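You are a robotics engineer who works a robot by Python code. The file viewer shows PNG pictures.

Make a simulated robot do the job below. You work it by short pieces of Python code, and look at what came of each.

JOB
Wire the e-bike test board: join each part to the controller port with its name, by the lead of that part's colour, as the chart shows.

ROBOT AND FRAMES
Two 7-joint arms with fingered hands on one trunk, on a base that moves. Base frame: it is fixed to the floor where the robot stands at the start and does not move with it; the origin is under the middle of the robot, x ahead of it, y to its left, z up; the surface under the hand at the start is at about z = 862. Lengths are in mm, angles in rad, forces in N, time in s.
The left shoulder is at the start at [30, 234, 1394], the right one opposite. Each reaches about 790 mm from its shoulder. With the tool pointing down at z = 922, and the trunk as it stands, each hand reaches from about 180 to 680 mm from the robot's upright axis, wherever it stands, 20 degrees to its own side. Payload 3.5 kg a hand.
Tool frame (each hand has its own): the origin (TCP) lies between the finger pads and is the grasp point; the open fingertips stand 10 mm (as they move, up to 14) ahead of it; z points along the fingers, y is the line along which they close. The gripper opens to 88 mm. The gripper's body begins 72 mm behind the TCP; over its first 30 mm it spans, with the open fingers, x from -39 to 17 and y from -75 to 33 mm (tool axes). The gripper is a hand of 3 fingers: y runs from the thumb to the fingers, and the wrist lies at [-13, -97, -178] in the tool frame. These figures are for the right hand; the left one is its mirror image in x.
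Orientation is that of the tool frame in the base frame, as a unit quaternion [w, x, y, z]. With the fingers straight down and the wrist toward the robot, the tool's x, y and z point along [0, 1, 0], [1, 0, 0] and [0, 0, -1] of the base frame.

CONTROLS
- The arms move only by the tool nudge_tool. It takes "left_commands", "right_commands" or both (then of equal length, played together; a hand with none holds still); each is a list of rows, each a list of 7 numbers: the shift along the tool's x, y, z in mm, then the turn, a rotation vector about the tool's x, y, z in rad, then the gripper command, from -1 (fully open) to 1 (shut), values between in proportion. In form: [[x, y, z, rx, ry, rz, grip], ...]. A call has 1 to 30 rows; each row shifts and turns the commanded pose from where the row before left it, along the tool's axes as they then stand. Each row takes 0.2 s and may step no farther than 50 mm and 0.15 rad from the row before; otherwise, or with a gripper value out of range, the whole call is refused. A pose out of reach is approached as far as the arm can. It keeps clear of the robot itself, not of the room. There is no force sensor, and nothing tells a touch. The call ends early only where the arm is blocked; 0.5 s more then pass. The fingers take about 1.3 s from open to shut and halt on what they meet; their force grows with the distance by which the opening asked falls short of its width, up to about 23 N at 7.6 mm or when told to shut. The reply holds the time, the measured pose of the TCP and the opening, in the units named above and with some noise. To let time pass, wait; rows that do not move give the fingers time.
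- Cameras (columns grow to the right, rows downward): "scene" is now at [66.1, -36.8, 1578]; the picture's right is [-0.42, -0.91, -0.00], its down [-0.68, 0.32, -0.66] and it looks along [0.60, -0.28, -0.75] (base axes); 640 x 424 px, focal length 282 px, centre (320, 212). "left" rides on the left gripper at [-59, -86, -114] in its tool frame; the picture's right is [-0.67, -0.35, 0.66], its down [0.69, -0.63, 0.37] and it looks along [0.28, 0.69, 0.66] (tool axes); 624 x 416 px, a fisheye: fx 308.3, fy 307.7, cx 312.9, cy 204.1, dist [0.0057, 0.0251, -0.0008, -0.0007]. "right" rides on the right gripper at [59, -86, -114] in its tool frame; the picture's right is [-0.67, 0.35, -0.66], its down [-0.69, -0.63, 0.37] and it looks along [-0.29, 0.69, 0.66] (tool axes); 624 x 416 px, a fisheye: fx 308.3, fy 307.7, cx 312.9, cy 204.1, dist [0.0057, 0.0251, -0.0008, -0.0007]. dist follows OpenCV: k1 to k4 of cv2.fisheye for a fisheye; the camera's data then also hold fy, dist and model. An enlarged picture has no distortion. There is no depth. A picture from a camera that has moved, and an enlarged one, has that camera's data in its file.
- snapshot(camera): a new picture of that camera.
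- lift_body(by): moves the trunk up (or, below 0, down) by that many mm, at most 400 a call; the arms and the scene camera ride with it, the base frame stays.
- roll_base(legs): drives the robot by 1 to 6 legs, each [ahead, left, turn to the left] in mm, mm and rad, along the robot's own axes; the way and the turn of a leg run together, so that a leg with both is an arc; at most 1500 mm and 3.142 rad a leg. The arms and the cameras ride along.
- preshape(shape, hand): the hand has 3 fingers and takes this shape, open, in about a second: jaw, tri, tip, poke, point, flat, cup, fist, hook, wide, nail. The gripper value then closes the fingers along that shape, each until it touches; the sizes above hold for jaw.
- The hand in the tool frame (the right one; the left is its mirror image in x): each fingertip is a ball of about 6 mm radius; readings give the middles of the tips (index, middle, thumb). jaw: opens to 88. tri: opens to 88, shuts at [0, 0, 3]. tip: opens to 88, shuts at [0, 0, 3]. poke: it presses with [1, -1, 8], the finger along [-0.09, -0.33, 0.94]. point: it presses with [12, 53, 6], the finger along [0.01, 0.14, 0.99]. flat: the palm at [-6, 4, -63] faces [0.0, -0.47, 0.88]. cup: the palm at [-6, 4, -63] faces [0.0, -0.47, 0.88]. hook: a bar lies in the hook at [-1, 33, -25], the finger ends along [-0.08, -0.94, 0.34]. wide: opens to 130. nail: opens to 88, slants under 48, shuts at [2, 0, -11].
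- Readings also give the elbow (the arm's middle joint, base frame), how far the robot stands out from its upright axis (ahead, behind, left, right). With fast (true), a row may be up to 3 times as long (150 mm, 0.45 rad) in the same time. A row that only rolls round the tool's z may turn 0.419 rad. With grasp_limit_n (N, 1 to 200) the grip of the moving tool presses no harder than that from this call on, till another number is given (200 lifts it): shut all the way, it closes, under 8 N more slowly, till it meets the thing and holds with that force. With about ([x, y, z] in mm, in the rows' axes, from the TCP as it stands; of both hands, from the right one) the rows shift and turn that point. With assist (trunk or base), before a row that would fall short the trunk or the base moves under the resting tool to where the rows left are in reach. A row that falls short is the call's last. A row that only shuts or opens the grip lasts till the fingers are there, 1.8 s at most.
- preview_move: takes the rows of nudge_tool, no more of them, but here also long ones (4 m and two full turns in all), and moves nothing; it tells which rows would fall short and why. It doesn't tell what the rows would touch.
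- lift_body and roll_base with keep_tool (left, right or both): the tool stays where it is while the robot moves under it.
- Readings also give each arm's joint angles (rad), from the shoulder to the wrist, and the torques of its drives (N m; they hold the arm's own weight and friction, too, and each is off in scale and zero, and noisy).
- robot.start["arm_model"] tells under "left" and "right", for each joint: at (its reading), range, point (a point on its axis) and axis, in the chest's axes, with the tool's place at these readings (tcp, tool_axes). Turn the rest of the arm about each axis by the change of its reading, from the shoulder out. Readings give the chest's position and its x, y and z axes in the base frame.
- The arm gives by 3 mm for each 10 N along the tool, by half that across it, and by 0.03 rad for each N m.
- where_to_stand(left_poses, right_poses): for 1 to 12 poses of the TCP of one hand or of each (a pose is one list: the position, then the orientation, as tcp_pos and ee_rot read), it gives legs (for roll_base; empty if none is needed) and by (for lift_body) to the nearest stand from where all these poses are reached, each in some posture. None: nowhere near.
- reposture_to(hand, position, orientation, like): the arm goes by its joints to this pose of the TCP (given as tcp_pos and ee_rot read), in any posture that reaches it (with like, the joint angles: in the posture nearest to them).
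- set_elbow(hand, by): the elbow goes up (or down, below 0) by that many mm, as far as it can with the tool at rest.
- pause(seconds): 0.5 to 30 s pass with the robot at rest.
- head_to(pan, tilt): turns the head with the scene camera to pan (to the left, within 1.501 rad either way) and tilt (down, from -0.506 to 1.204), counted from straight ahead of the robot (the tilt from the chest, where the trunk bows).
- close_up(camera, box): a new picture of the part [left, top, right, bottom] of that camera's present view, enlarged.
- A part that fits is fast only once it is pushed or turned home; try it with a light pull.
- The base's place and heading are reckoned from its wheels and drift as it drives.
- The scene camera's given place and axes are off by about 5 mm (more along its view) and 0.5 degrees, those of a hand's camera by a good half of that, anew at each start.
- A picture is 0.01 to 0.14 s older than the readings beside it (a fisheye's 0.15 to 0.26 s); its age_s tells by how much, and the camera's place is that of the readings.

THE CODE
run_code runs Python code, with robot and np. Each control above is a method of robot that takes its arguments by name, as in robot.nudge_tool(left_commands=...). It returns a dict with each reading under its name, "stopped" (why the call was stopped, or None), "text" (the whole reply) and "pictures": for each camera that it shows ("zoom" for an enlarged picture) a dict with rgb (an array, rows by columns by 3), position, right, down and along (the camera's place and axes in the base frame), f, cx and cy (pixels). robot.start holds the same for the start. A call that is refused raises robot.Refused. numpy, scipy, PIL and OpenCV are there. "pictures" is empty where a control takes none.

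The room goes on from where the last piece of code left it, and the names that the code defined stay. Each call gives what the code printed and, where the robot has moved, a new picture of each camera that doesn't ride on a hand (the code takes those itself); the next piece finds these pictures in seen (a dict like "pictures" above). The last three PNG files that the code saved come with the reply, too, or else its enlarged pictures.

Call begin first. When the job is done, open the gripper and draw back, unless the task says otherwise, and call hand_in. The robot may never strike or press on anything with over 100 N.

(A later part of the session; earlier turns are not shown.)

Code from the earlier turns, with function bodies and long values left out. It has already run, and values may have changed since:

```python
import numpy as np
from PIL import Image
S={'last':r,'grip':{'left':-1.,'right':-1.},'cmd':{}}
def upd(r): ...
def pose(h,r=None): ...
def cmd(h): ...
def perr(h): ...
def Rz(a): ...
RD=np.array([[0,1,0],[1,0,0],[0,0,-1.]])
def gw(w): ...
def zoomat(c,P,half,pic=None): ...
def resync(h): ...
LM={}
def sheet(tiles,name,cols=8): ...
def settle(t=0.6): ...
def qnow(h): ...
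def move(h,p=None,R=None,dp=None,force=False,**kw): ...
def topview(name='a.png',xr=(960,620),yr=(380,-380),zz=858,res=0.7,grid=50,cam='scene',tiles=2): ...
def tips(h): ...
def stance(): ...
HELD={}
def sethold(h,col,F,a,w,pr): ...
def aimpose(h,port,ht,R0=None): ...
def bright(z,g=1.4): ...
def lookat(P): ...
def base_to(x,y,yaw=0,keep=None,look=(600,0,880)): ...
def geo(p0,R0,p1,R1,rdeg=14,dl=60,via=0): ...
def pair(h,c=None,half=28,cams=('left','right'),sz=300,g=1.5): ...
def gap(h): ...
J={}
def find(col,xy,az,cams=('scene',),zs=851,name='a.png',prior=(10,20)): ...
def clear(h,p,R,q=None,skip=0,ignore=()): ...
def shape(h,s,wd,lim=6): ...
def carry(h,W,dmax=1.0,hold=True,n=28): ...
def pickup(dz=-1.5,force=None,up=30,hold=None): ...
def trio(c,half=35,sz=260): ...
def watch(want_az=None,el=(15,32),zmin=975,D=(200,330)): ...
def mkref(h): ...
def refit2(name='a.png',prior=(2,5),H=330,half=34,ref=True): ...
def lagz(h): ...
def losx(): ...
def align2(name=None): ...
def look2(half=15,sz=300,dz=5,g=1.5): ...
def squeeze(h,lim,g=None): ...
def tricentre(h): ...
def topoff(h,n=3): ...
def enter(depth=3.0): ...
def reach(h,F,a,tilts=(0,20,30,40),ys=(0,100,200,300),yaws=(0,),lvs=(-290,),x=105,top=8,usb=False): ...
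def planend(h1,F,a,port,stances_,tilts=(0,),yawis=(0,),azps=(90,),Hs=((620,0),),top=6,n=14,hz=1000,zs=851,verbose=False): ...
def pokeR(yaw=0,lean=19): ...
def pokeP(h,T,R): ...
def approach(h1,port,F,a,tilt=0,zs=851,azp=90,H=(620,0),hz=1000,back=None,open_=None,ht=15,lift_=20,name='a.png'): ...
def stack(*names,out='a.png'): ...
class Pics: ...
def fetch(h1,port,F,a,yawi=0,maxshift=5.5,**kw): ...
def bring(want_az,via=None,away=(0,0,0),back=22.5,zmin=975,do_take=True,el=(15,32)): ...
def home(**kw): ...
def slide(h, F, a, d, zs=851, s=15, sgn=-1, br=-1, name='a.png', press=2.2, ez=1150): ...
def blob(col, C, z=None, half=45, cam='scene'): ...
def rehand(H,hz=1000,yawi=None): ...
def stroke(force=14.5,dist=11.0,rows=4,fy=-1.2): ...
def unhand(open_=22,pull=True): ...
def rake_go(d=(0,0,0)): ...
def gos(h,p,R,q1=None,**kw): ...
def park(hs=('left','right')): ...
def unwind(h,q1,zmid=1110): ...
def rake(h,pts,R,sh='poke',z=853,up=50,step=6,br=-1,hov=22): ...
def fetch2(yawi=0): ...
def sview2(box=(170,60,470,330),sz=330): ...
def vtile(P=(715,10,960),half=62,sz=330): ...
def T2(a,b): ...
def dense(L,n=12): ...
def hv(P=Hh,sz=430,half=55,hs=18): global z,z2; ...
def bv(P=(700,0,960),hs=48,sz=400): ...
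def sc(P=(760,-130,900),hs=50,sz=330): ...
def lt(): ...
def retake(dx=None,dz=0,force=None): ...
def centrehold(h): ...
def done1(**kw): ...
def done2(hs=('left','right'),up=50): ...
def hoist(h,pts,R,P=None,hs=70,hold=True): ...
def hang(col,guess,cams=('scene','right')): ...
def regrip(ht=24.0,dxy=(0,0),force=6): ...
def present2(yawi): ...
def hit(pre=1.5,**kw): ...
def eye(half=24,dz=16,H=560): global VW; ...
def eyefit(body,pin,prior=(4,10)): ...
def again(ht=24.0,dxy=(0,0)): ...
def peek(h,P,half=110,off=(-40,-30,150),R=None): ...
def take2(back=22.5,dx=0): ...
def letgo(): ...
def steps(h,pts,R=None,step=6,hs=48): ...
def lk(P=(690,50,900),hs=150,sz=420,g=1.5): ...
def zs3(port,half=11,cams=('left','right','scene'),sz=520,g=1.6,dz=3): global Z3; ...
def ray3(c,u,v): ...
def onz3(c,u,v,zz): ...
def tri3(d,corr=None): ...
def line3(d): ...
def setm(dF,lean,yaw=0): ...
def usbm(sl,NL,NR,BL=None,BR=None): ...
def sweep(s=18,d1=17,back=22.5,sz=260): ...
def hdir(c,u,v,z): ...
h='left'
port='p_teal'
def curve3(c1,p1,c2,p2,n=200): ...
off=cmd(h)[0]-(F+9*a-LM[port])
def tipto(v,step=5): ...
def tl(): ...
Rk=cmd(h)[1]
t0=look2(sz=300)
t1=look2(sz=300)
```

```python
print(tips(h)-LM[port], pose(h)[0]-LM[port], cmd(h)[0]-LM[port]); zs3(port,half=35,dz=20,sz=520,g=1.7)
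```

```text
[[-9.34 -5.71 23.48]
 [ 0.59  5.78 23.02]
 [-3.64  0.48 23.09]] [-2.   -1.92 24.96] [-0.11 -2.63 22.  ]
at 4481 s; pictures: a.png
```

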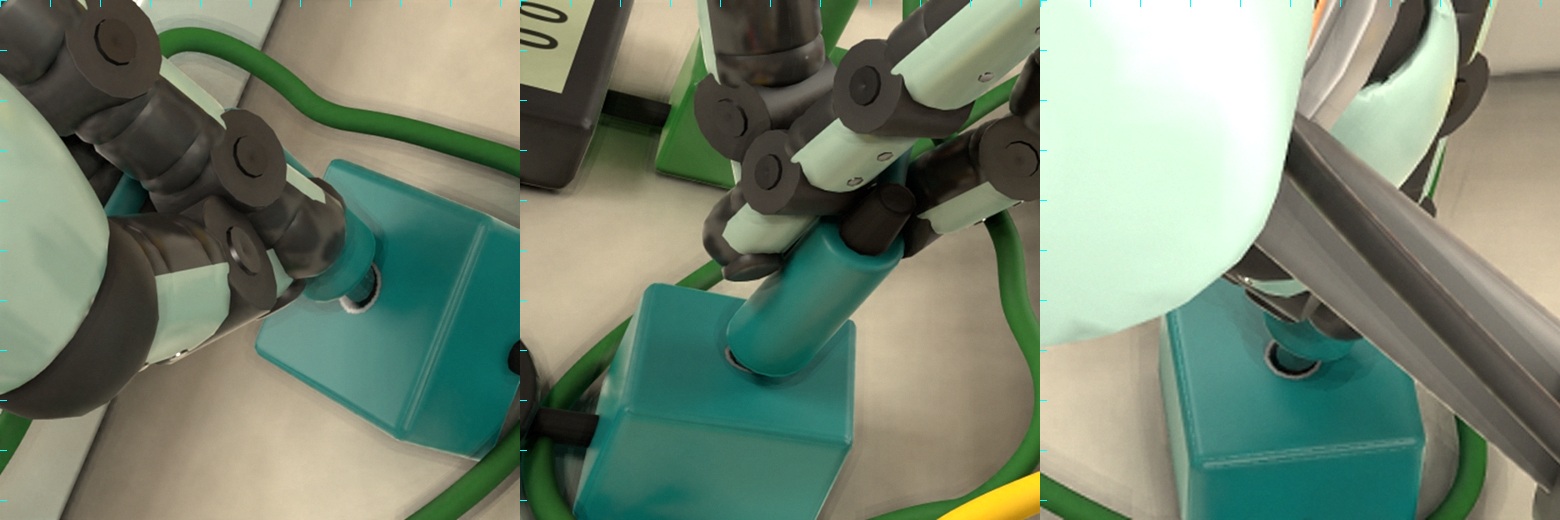

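```python
HELD.pop(h,None); R=cmd(h)[1]; T=[]
def tl(z=25): settle(0.5); T.append(pair(h,c=LM[port]+[0,0,z],half=48,cams=('right',),sz=300,g=1.5))
move(h,dp=[0,0,3],step=3,quiet=True,force=True); move(h,dp=-R[:,1]*8+[0,0,8],step=3,quiet=True,force=True); tl()
move(h,dp=[0,0,12],step=3,quiet=True,force=True); tl(30)
move(h,dp=[0,0,15],step=3,quiet=True,force=True); tl(40)
sheet(T,'a.png',3); print(S['last']['left_fingertips'])
```

```text
[[-4.5, -3.7, 2.1], [8.2, -2.4, 2.0], [3.2, -1.9, 0.3]]
at 4487 s; pictures: scene, a.png
```

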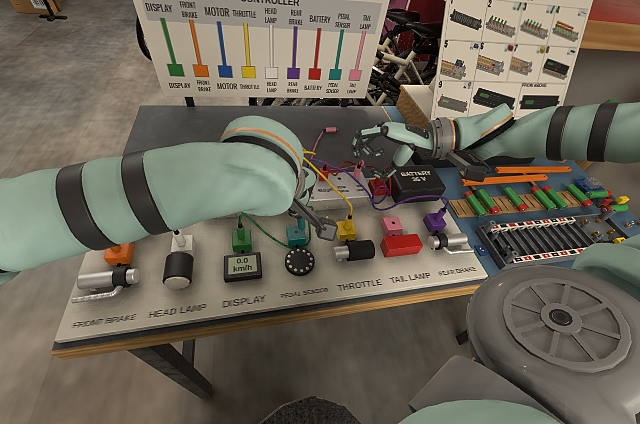

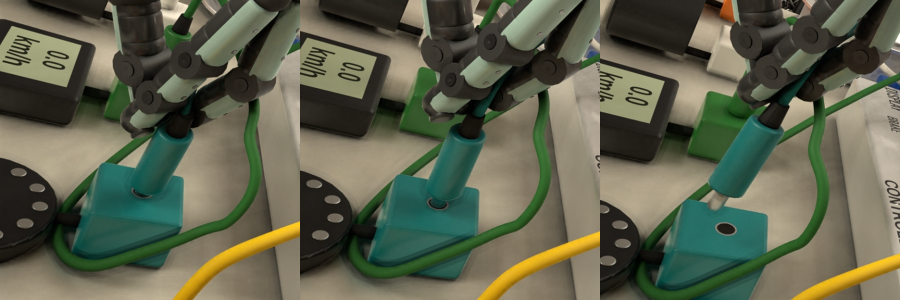

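```python
move(h,dp=[0,0,100],step=15,quiet=True,force=True); park(('right',))
carry(h,geo(*cmd(h),np.array([600,150,1065.]),Rz(-10)@RD,dl=35),hold=False)
base_to(87,70,0,keep='left',look=(720,120,900)); resync('left'); resync('right')
carry(h,geo(*cmd(h),np.array([775,140,1050.]),Rz(0)@RD,dl=35),hold=False); carry(h,geo(*cmd(h),np.array([775,140,925.]),RD,dl=30),hold=False); settle(0.8)
topview('a.png',(980,640),(300,-100),res=0.6,tiles=1); Image.fromarray(pair(h,c=pose(h)[0]-[0,0,20],half=60,cams=(h,),sz=400,g=1.5)).save('b.png')
```

```text
reloc shift [-0.79  1.01] deg 0.04 res [0.01 0.02 0.03 0.02 0.02]
stance [  84.1   69.5    0.  -269. ]
at 4520 s; pictures: scene, a.png, b.png
```

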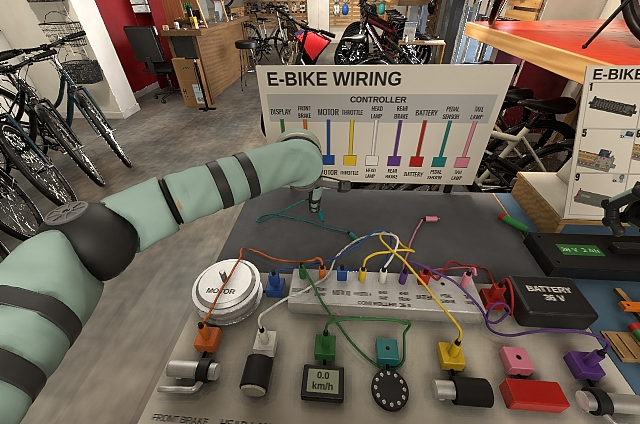

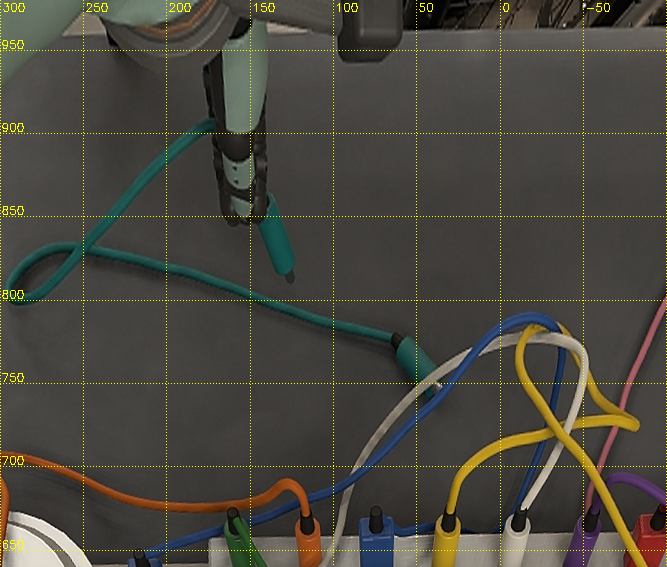

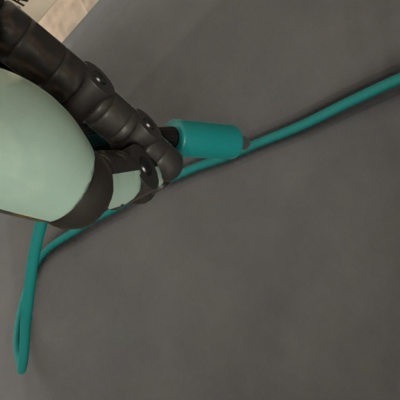

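```python
T=[]
def tl(): settle(0.5); T.append(np.hstack([pair(h,c=pose(h)[0]-[0,10,10],half=60,cams=(h,),sz=280,g=1.5),sc((750,190,870),35,280)]))
move(h,np.array([748,185,915.]),step=12,quiet=True,force=True); move(h,np.array([748,188,890.]),step=6,quiet=True,force=True); move(h,np.array([748,210,875.]),step=5,quiet=True,force=True); move(h,np.array([748,220,866.]),step=4,quiet=True,force=True); tl()
squeeze(h,6,gw(25)); settle(0.6); tl(); print(S['last']['left_fingertips'])
Image.fromarray(np.vstack(T)).save('a.png')
```

```text
[[-7.0, 19.3, 4.2], [6.2, 16.9, 2.6], [-0.2, -19.2, 2.0]]
at 4529 s; pictures: scene, a.png
```

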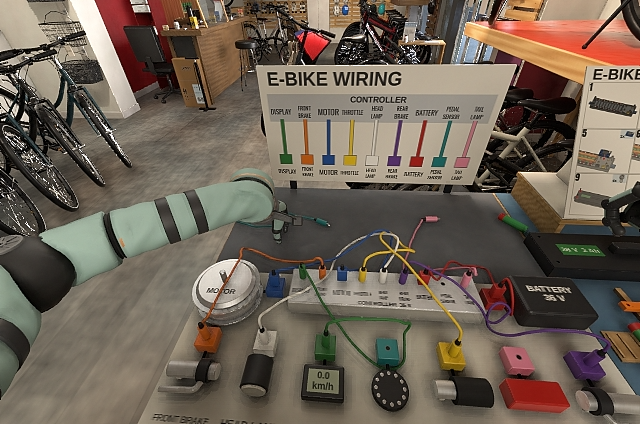

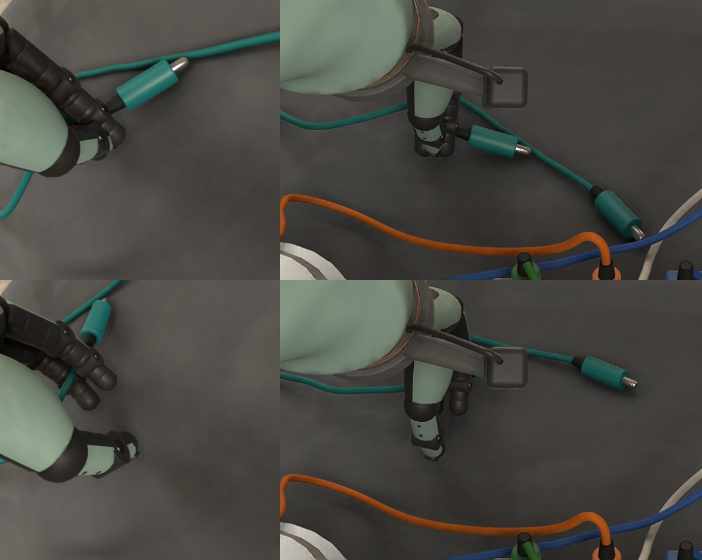

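```python
topview('a.png',(960,660),(350,-20),res=0.55,tiles=1); Image.fromarray(pair(h,c=pose(h)[0]+[25,0,0],half=55,cams=(h,),sz=500,g=1.6)).save('b.png')
```

```text
at 4529 s; pictures: a.png, b.png
```

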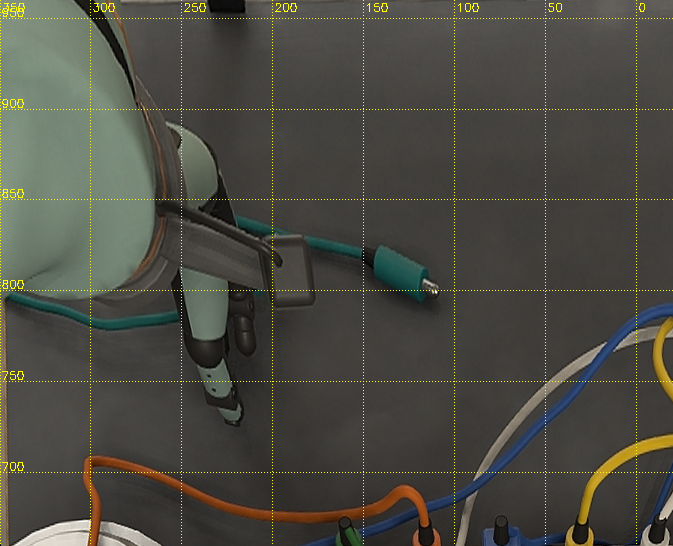

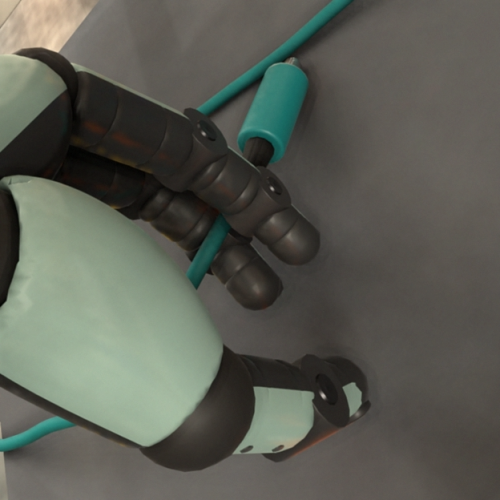

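```python
squeeze(h,4,gw(6)); move(h,np.array([752,215,895.]),step=8,quiet=True,force=True); move(h,np.array([760,120,925.]),step=12,quiet=True,force=True); move(h,np.array([770,50,935.]),step=12,quiet=True,force=True); settle(0.8)
topview('a.png',(960,660),(400,-60),res=0.6,tiles=1); Image.fromarray(pair(h,c=pose(h)[0]+[15,0,-10],half=70,cams=(h,),sz=400,g=1.6)).save('b.png')
```

```text
at 4537 s; pictures: scene, a.png, b.png
```

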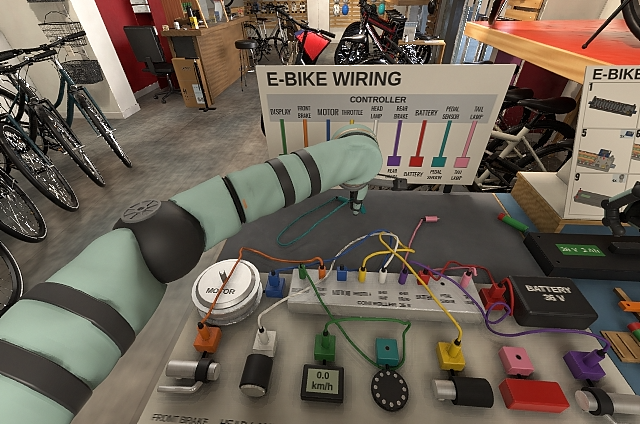

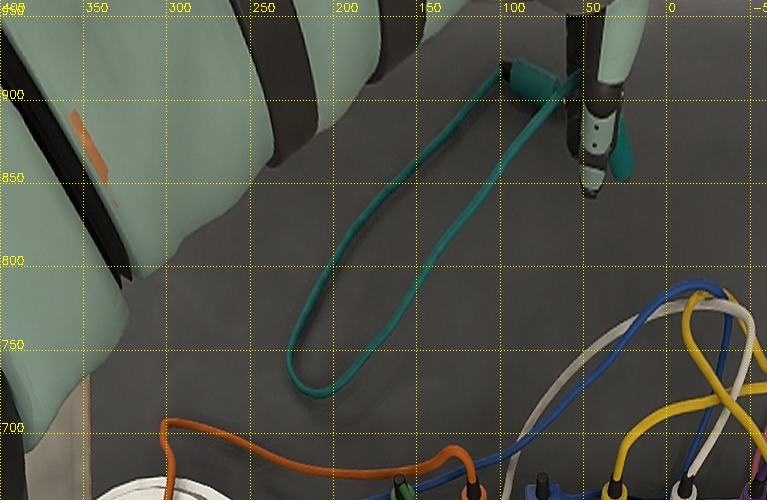

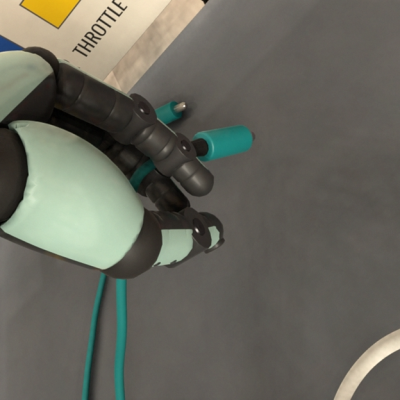

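```python
Rf=Rz(-75)@RD
carry(h,geo(*cmd(h),np.array([790,70,915.]),Rf,dl=30,rdeg=12),hold=False); T=[]
def tl(): settle(0.5); T.append(np.hstack([pair(h,c=pose(h)[0]+Rf@[0,25,0],half=70,cams=(h,),sz=320,g=1.5),sc((800,80,870),45,320)]))
for g_ in (25,45,65): squeeze(h,6,gw(g_)); 
move(h,np.array([786,95,882.]),step=6,quiet=True,force=True); tl(); print(qnow(h).round(1),S['last']['left_fingertips'])
Image.fromarray(np.vstack(T)).save('a.png')
```

```text
Traceback (most recent call last):
  File "code527", line 2, in <module>
    carry(h,geo(*cmd(h),np.array([790,70,915.]),Rf,dl=30,rdeg=12),hold=False); T=[]
    ~~~~~^^^^^^^^^^^^^^^^^^^^^^^^^^^^^^^^^^^^^^^^^^^^^^^^^^^^^^^^^^^^^^^^^^^^
  File "code179", line 5, in carry
    path,c=graph(h,W,chest(),q0=qnow(h),dmax=dmax,n=n); assert path,c
                                                               ^^^^
AssertionError: ('unreachable', 5)
at 4537 s; pictures: none, as the robot has not moved
```

```python
base_to(88,70,-25,keep='left',look=(780,80,880)); resync('left'); resync('right')
carry(h,geo(*cmd(h),np.array([790,70,915.]),Rf,dl=30,rdeg=12),hold=False); T=[]
def tl(): settle(0.5); T.append(np.hstack([pair(h,c=pose(h)[0]+Rf@[0,25,0],half=70,cams=(h,),sz=360,g=1.5),sc((800,80,870),45,360)]))
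for g_ in (25,45,65): squeeze(h,6,gw(g_)); 
move(h,np.array([786,95,882.]),step=6,quiet=True,force=True); tl(); print(qnow(h).round(1),S['last']['left_fingertips'])
Image.fromarray(np.vstack(T)).save('a.png')
```

```text
reloc shift [0.11 0.02] deg 0.02 res [0.04 0.04 0.03 0.   0.03]
stance [  90.3   69.3  -25.  -268. ]
[ 1.2  1.2 -1.   1.3  2.2 -1.1 -0.4] [[-6.2, 39.1, 2.5], [8.1, 38.3, 2.8], [0.6, -39.0, 3.6]]
at 4555 s; pictures: scene, a.png
```

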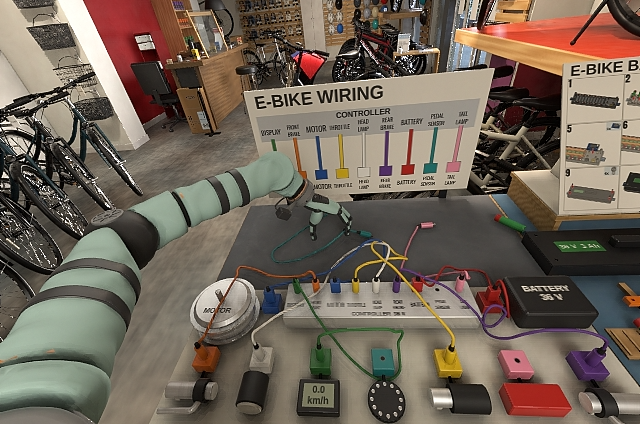

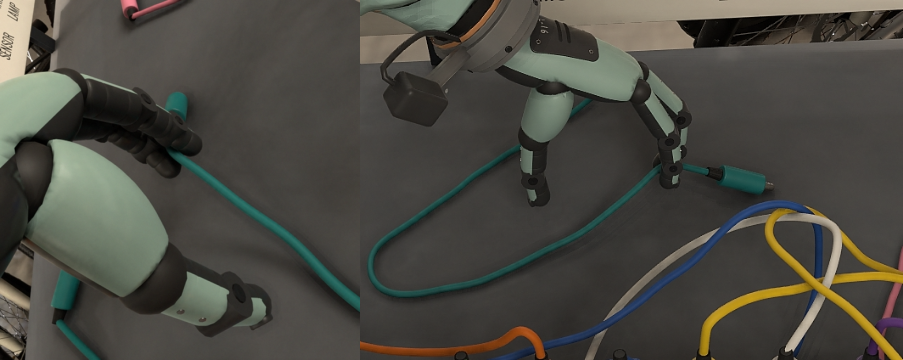

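```python
T=[]; upd(robot.preshape(shape='tip',hand=h)); S['grip'][h]=-1.0; tl(); move(h,dp=[0,0,25],step=6,quiet=True,force=True); tl(); print(S['last']['left_fingertips']); Image.fromarray(np.vstack(T)).save('a.png')
```

```text
[[1.4, 48.0, 2.0], [7.7, -3.2, -39.2], [0.6, -51.2, 1.4]]
at 4559 s; pictures: scene, a.png
```

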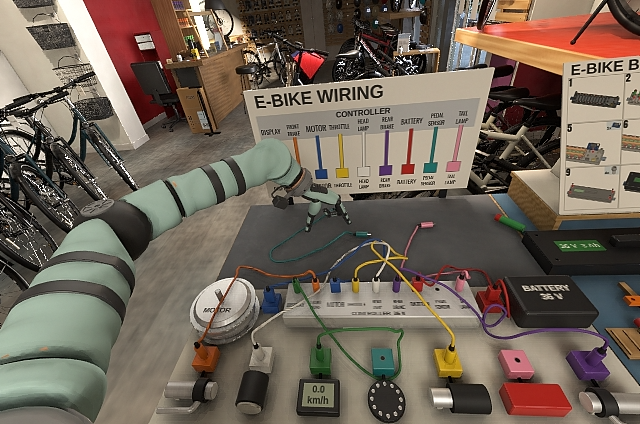

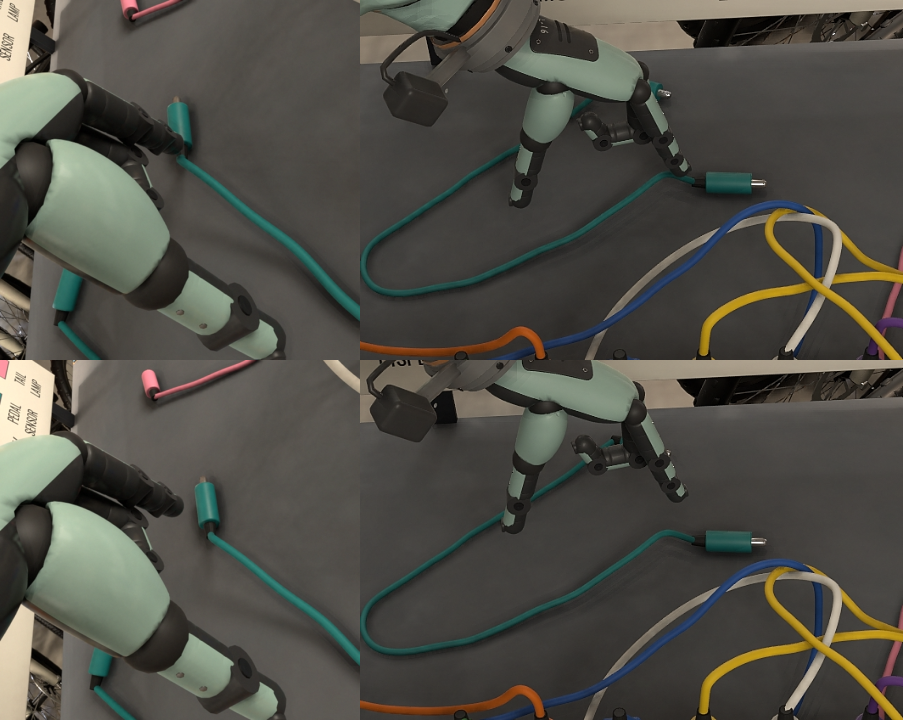

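```python
move(h,dp=[0,0,90],step=25,quiet=True,force=True); shape('left','jaw',30); park(('left',)); base_to(70,20,25,look=(800,30,860))
topview('b.png',(960,660),(300,-200),res=0.6,tiles=1)
```

```text
reloc shift [0.19 4.05] deg 0.44 res [0.01 0.03 0.04 0.02 0.02]
stance [  69.7   19.4   24.6 -274. ]
at 4575 s; pictures: scene, b.png
```

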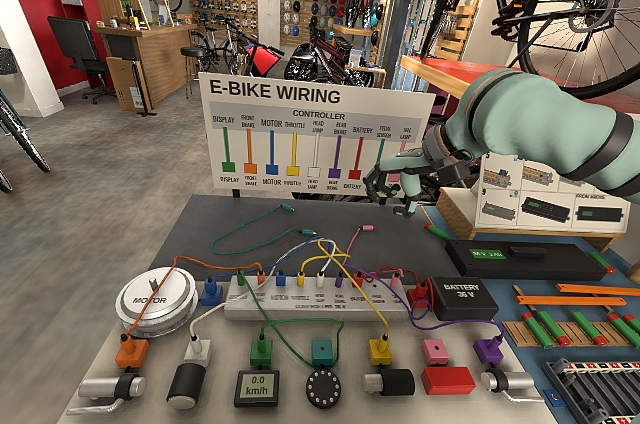

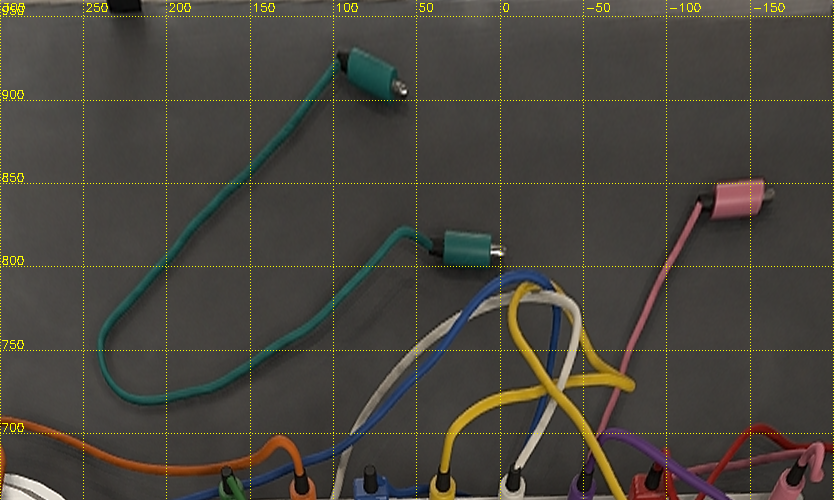

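```python
F,a,w=find('teal',(810,20),-92,name='b.png')
planend('right',F,a,'p_teal',[tuple(np.round(stance())),(50,20,25,-270),(40,0,25,-280)],tilts=(0,),yawis=(-30,),azps=(105,),Hs=((620,50),),hz=1050,top=8)
```

```text
teal front [809.57   6.14 857.72] az -93.5 el -0.3 w [ 1.   -0.06 -0.  ]
0 bad 
1.2 (50, 20, 25, -270) tilt 0 azp 105 (620, 50) yawi -30 0.7 0.5 [ 1.2  1.5 -1.   1.7] [ 1.5 -0.5  1.6] [ 1.5  1.4 -0.8  2. ] [ 1.7  1.4 -1.3  1.4]
1.2 (40, 0, 25, -280) tilt 0 azp 105 (620, 50) yawi -30 0.7 0.5 [ 1.2  1.5 -1.   1.6] [ 1.6 -0.5  1.7] [ 1.5  1.5 -0.8  2. ] [ 1.7  1.4 -1.2  1.3]
1.5 (np.float64(70.0), np.float64(19.0), np.float64(25.0), np.float64(-274.0)) tilt 0 azp 105 (620, 50) yawi -30 0.9 0.6 [ 1.4  1.5 -0.9  1.8] [ 1.4 -0.4  1.8] [ 1.6  1.4 -0.9  2.1] [ 1.8  1.4 -1.3  1.5]
at 4575 s; pictures: b.png
```

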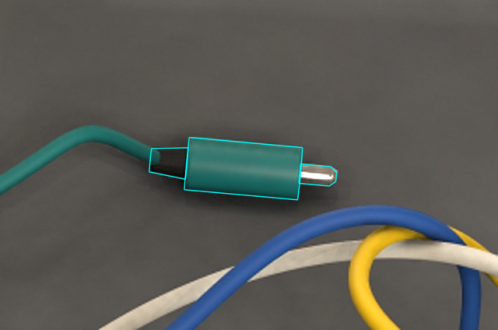

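```python
base_to(50,20,25,look=(800,30,860)); F,a,w=find('teal',(810,20),-93,prior=(4,8),name='b.png')
sft=approach('right','p_teal',F,a,tilt=0,azp=105,H=(630,50),hz=1050); h='right'
if sft<3.5 and S['score']>70:
    ok=pickup(); print(ok); Image.open('a.png').save('b.png')
    if ok:
        carry(h,geo(*cmd(h),np.array([780,50,1020.]),cmd(h)[1],dl=40)); present2(-30)
```

```text
reloc shift [ 0.04 -0.03] deg 0.01 res [0.02 0.04 0.04 0.02 0.03]
stance [  52.2   20.3   25.  -274. ]
teal front [809.22   5.9  857.82] az -95.2 el 0.1 w [ 1.   -0.09  0.  ]
clear [('plug_c_purple', 75), ('plug_c_white', 76), ('plug_c_red', 78)] q [ 1.8  1.  -1.9  1.2  1.5 -1.   1.7]
teal front [807.57   5.72 857.83] az -95.1 el 0.1 w [ 1.   -0.09 -0.  ]
shift [-1.7 -0.2  0. ] score 138
tips z [855.3 883.1 856.1] gap 19.7 [[3.8, 7.5, -11.2], [-6.6, -2.9, -49.0], [2.2, -12.2, -11.4]]
True
held [ -7.5  -0.8 -10.6] [-1.    0.03 -0.03] | a [ 0.22 -0.69 -0.69] tip-port [ 25.4  34.8 140. ]  ties [None, None]
pinch 11.1 behind front, outward 0.6, pivot -1.5 deg, gap 19.8
take posture [ 1.8  0.4 -1.2  1.5  1.3 -1.   2. ] [('plug_c_blue', 116), ('plug_c_yellow', 116), ('plug_c_white', 124)]
h2 camera says [3.8 2.  0.8] [ 0.01  0.02 -0.02]
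at 4615 s; pictures: scene, c.png
```

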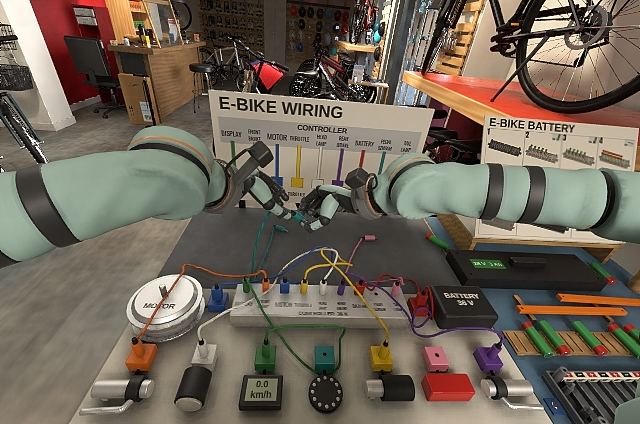

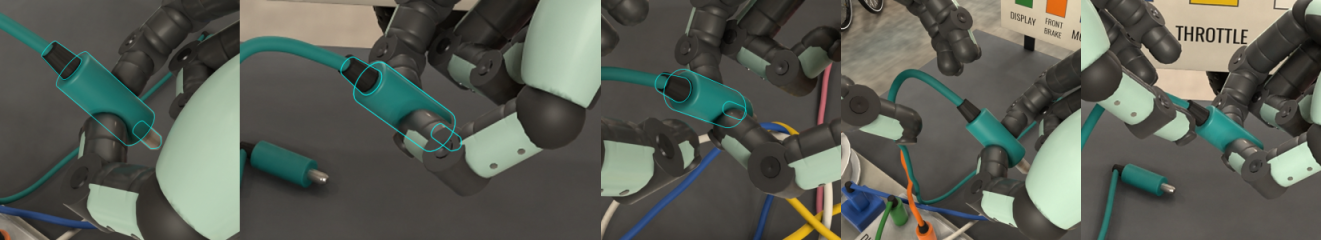

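```python
take2(back=21.5); F,a,w=J['seen']; Image.fromarray(trio(F-18*a,sz=380)).save('a.png')
```

```text
[[-7.5, 1.0, 3.3], [8.4, 4.4, 3.6], [-0.3, -14.7, 3.8]] gap 17.4 w 2.8
centre [ 1.9 -4.2  3.6]
at 4621 s; pictures: scene, b.png, a.png
```

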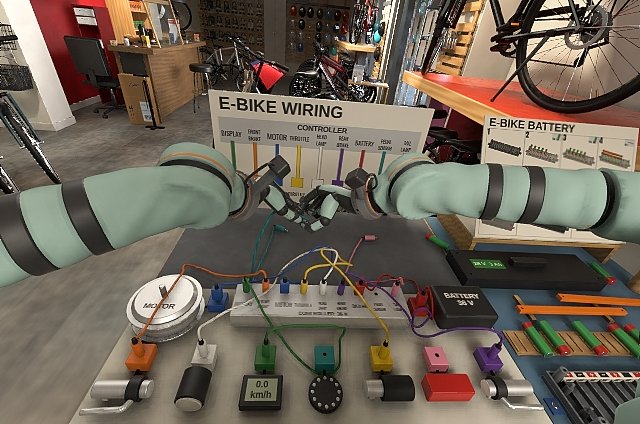

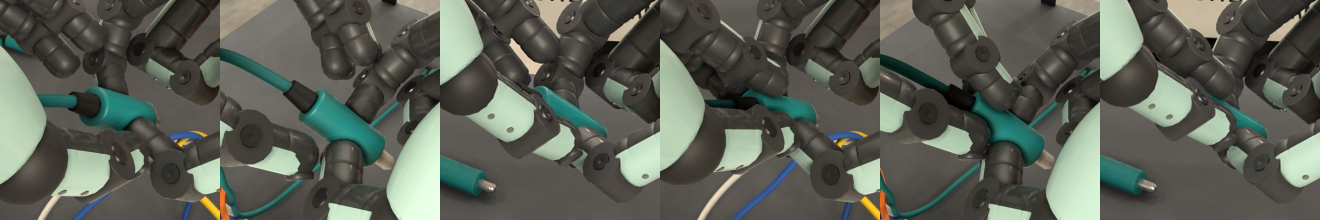

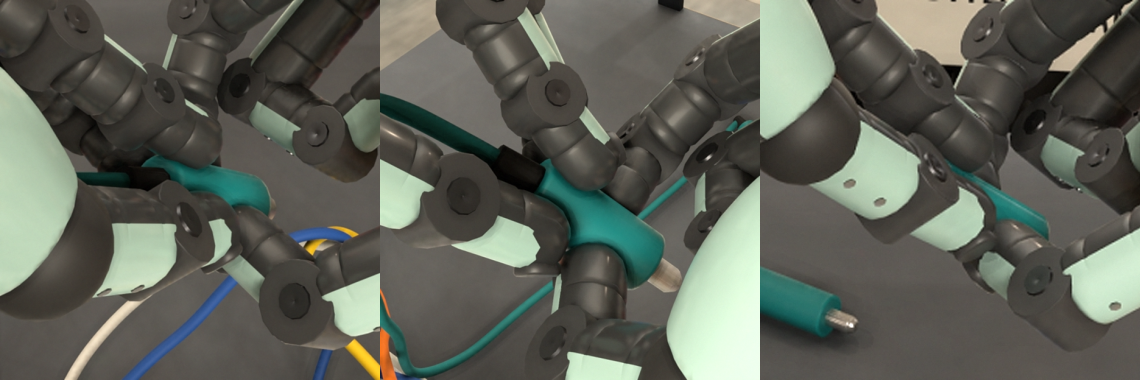

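```python
def retake2(dx,dy,dz=0):
    h=J['h2']; squeeze(h,6,gw(26)); settle(0.5); p,R=cmd(h); move(h,dp=R@np.array([dx,dy,dz]),step=3,quiet=True,force=True); settle(0.5); squeeze(h,6,gw(0)); settle(0.6); F,a,w=J['seen']
    print(S['last'][h+'_fingertips'],'gap %.1f'%gap(h),tricentre(h).round(1)); Image.fromarray(trio(F-18*a,sz=330,half=30)).save('a.png'); sethold(h,J['col'],F,a,w,pose(h)); centrehold(h)
retake2(1.6,-2.0)
```

```text
[[-7.5, 7.5, 3.0], [8.8, 7.4, 2.6], [1.1, -9.7, 2.3]] gap 17.1 [0.6 0.8 2.6]
at 4627 s; pictures: scene, a.png
```

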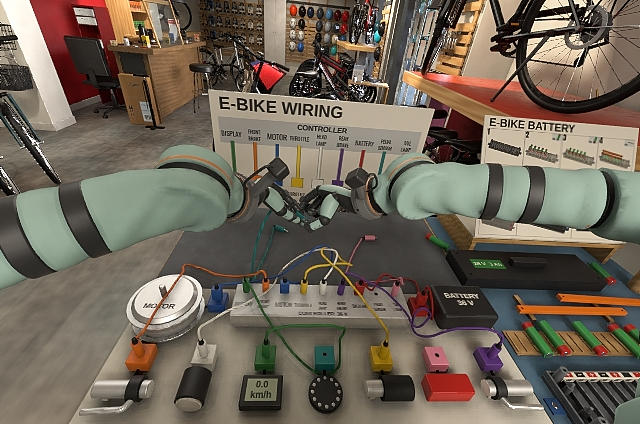

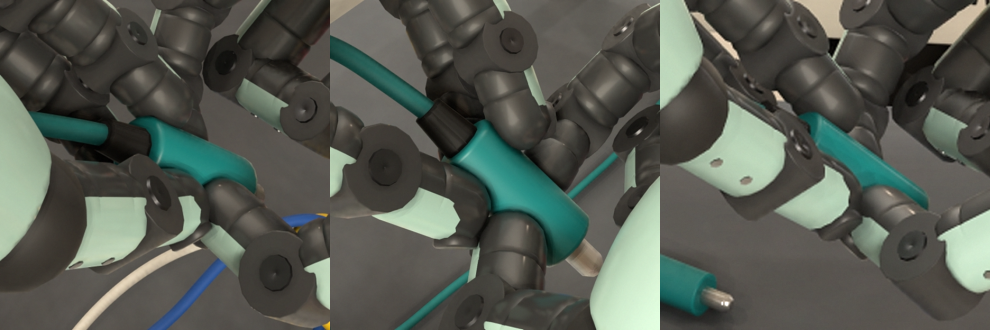

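```python
h='left'; port='p_teal'; letgo(); print(gap(h),S['last']['left_fingertips']); move('right',dp=[0,-130,40],step=25,quiet=True)
P,R=aimpose(h,LM[port],14,Rz(-30)@RD); print(P,'clear',clear(h,P-[0,0,29],R,skip=25,ignore=(port,)))
carry(h,geo(*cmd(h),P+[40,30,100],R,rdeg=16,dl=30)); carry(h,geo(*cmd(h),P+[0,0,80],R,dl=20)); J['ref']=None; mkref(h)
carry(h,geo(*cmd(h),P,R,dl=25)); settle(0.5)
watch(want_az=245,zmin=985,el=(20,36)); lookat(LM[port]); refit2(prior=(4,10),H=330); print(S['last']['left_fingertips']); Image.fromarray(np.array(bright(zoomat('right',[640,40,920],200),1.4))).save('b.png')
```

```text
held [-1.9 -0.3 26.5] [-0.03 -0.03  1.  ] | a [ 0.18 -0.72 -0.67] tip-port [ 26.8  33.6 140.1]  ties [None, None]
17.85 [[-7.4, 8.9, 3.3], [8.8, 7.4, 2.6], [1.1, -9.7, 2.3]]
[491.47   2.05 935.08] clear [('ctrl', 39), ('part_teal', 40), ('board', 54)]
observer right [ 539. -111.  991.] view from [-0.14 -0.81  0.57] dist 276 49
held [-1.8 -1.4 25.9] [-0.03 -0.07  1.  ] | lean [-2.  1.] tip-port [-0.6  0.5 14.7]  ties [None, [0.3, 0.5, 0.8]]
[[-7.9, 8.9, 4.0], [6.8, 7.6, 4.1], [0.7, -9.1, 2.5]]
at 4654 s; pictures: scene, a.png, b.png
```

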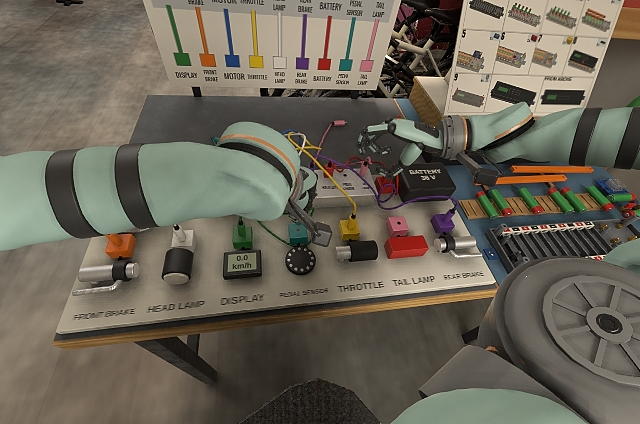

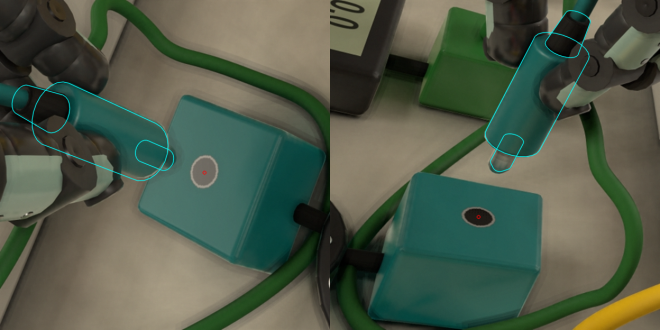

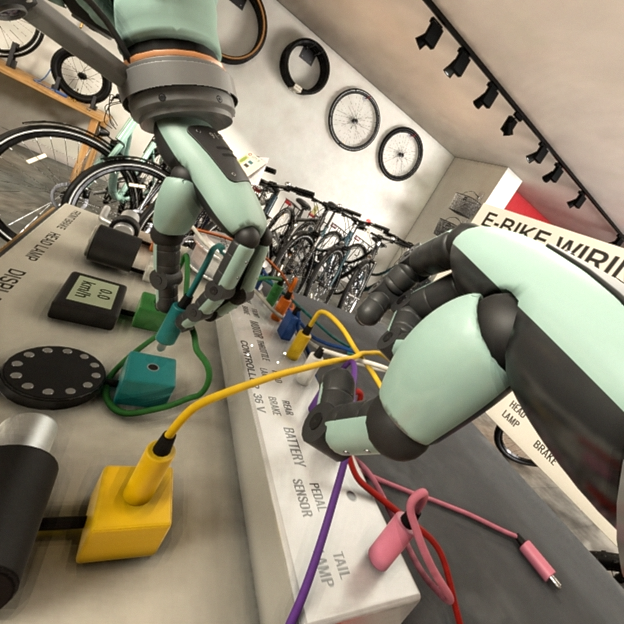

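```python
align2('b.png'); t0=look2(sz=300); enter(3.0); t1=look2(sz=300); Image.fromarray(np.hstack([t0,t1])).save('a.png'); print(S['last']['left_fingertips'],lagz(h))
```

```text
left at [489.83   2.2  926.  ] w 0.8 q [ 1.78  0.26 -1.31  1.77  1.31 -1.36  1.44] elbow [ 329.  341. 1110.]
held [-2.  -0.1 25.3] [-0.04 -0.07  1.  ] | lean [ 0.2 -0.2] tip-port [-0.5 -0.5  6.2]  ties [None, [0.3, 0.5, 0.7]]
left at [491.86   2.17 922.7 ] w 0.8 q [ 1.77  0.26 -1.32  1.76  1.3  -1.36  1.43] elbow [ 330.  343. 1105.]
held [-1.5 -0.8 25.9] [-0.04 -0.07  1.  ] | lean [ 0.1 -0.6] tip-port [1.  0.3 2.1]  ties [None, [0.3, 0.6, 0.9]]
entered: lag [-0.61 -0.72  2.25]
[[-7.9, 8.9, 4.0], [7.2, 6.8, 4.0], [0.7, -9.1, 2.5]] 2.2526917585609
at 4659 s; pictures: scene, b.png, a.png
```

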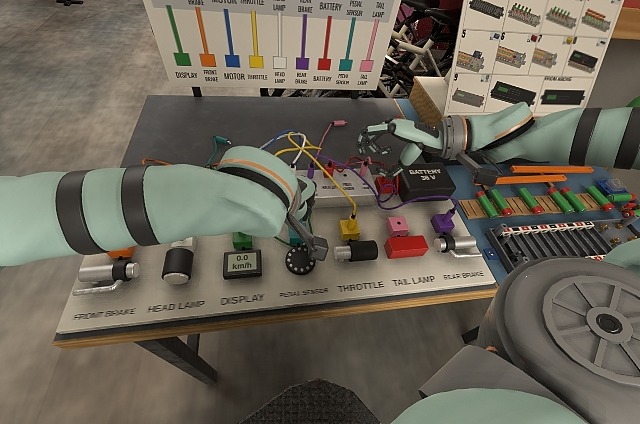

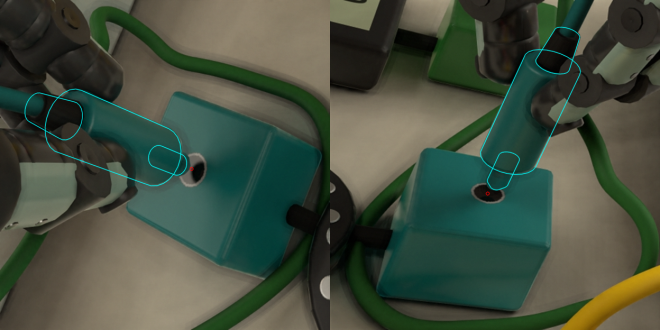

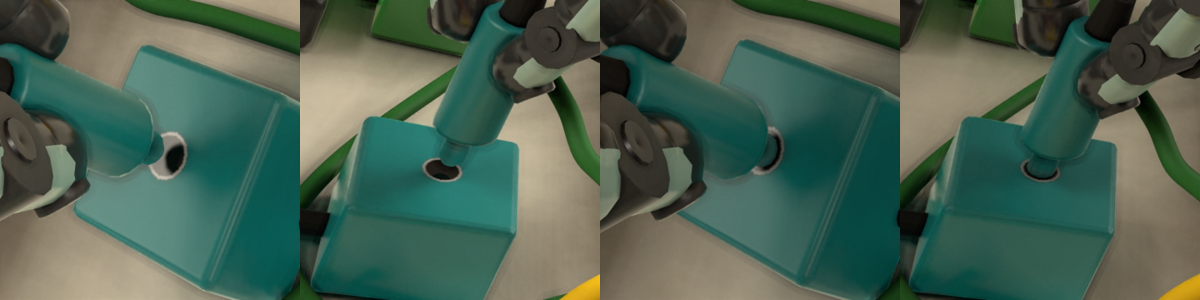

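```python
print(pose(h)[0]-LM[port],perr(h)[0]); zs3(port,half=9,dz=3,sz=450,g=1.8)
```

```text
[-1.53  0.7  33.96] [-0.61 -0.72  2.25]
at 4659 s; pictures: a.png
```

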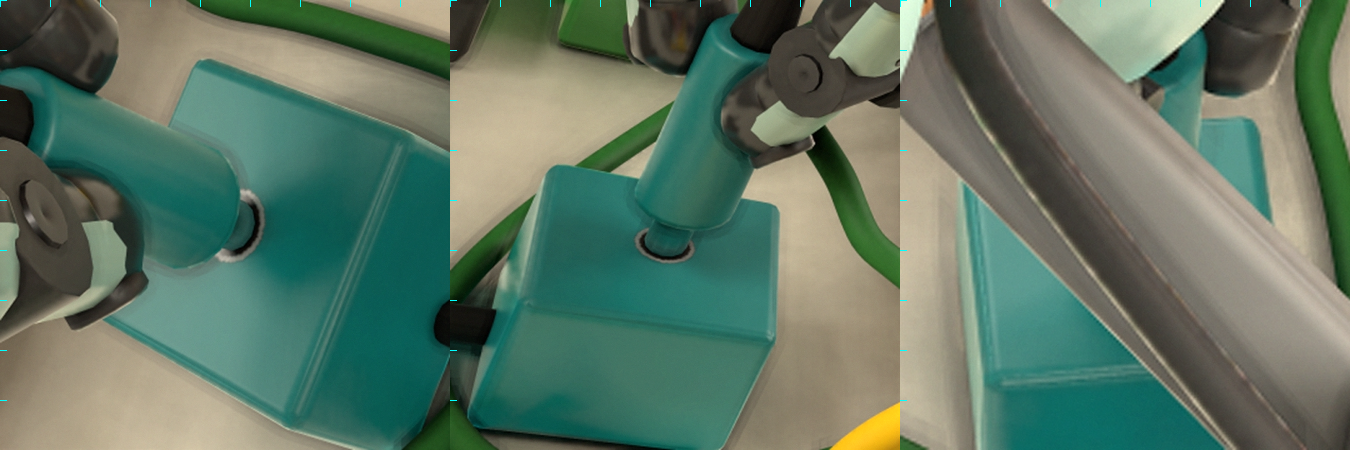

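```python
print(J['lag0']); move(h,dp=[-0.3,0,-1.0],step=2,quiet=True); settle(0.5); print(perr(h)[0]); hit(pre=0,force=13.5)
```

```text
0.23192710185628584
[-0.82 -0.79  2.75]
height 23.0 lag 3.3 top [0.5 1.2] [[-8.0, 10.0, 4.8], [8.8, 5.2, 2.8], [-0.4, -6.8, 3.0]]
at 4661 s; pictures: scene, a.png
```

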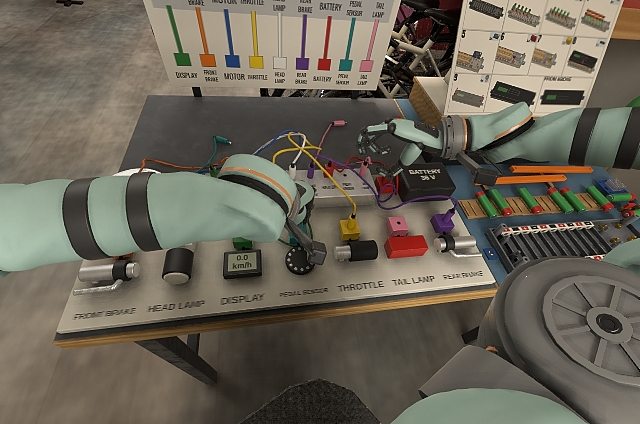

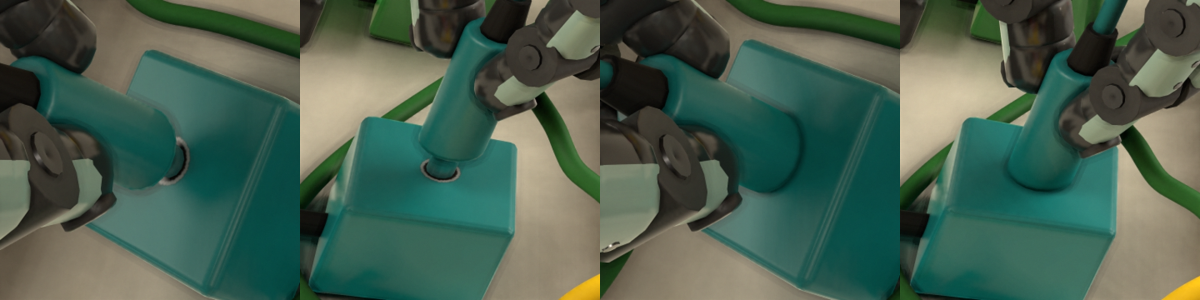

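```python
again()
```

```text
regrip [[-7.1, 7.2, 4.6], [6.7, 3.4, 3.9], [-0.5, -13.0, 3.0]] [-2.3 -2.4  3.8] gap 18.3
['23.7/1.9', '23.3/3.7', '22.4/5.0', '20.1/4.9', '18.6/5.6'] [[-8.3, 8.0, 3.6], [8.0, -5.5, -0.3], [0.0, -9.3, 1.7]]
at 4674 s; pictures: scene, a.png
```

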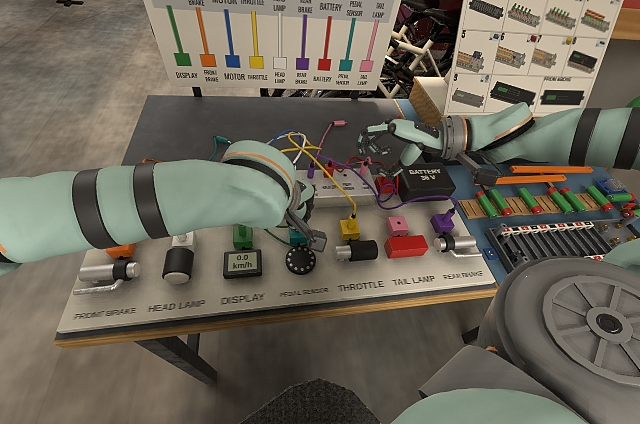

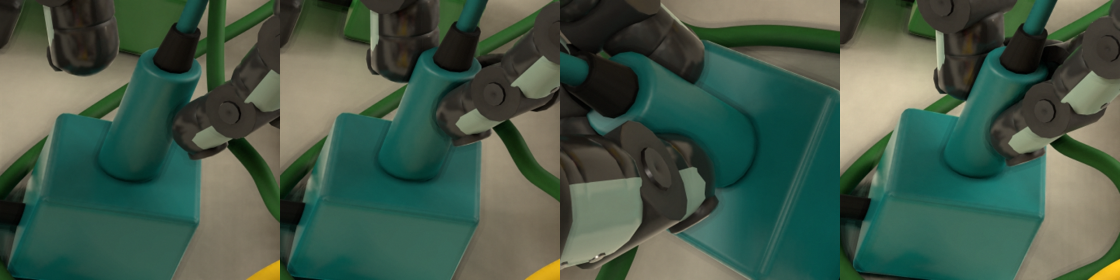

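```python
done1(); Image.fromarray(np.array(bright(zoomat('right',[520,20,960],85),1.5))).save('b.png'); print(S['last']['left_fingertips'])
```

```text
pull lag -1.2
front over the socket -0.1, off [ 0.  -0.7] lean [-0.2  3.9]
d -0.10114650892739974
[[-7.9, 27.1, 3.1], [6.8, 25.9, 2.9], [0.1, -27.8, 2.5]]
at 4682 s; pictures: scene, a.png, b.png
```

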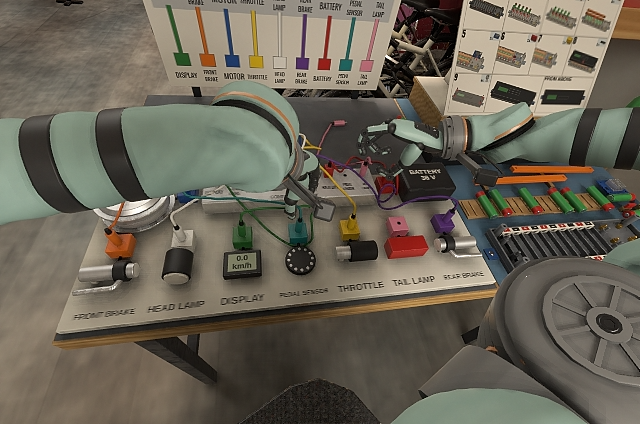

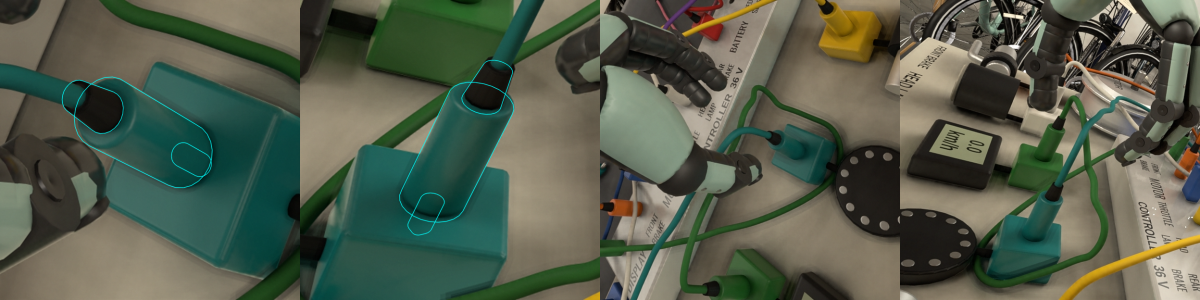

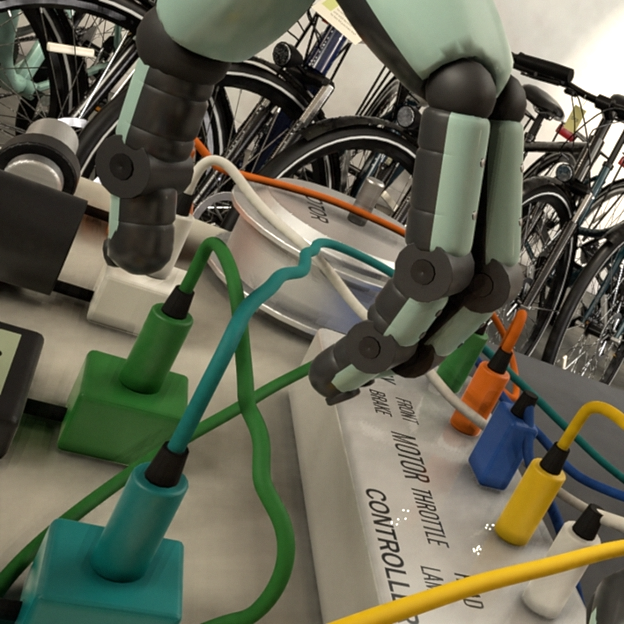

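```python
done2(); base_to(87,0,10,look=(720,20,860)); topview('a.png',(980,460),(280,-280),res=0.55)
```

```text
16 ['c_blue', 'c_green', 'c_orange', 'c_pink', 'c_purple', 'c_red', 'c_white', 'c_yellow', 'p_blue', 'p_green', 'p_orange', 'p_purple', 'p_red', 'p_teal', 'p_white', 'p_yellow']
reloc shift [-0.31  0.5 ] deg 0.04 res [0.04 0.04 0.02 0.04 0.02]
stance [  83.3    5.2    9.7 -267. ]
at 4700 s; pictures: scene, a.png
```

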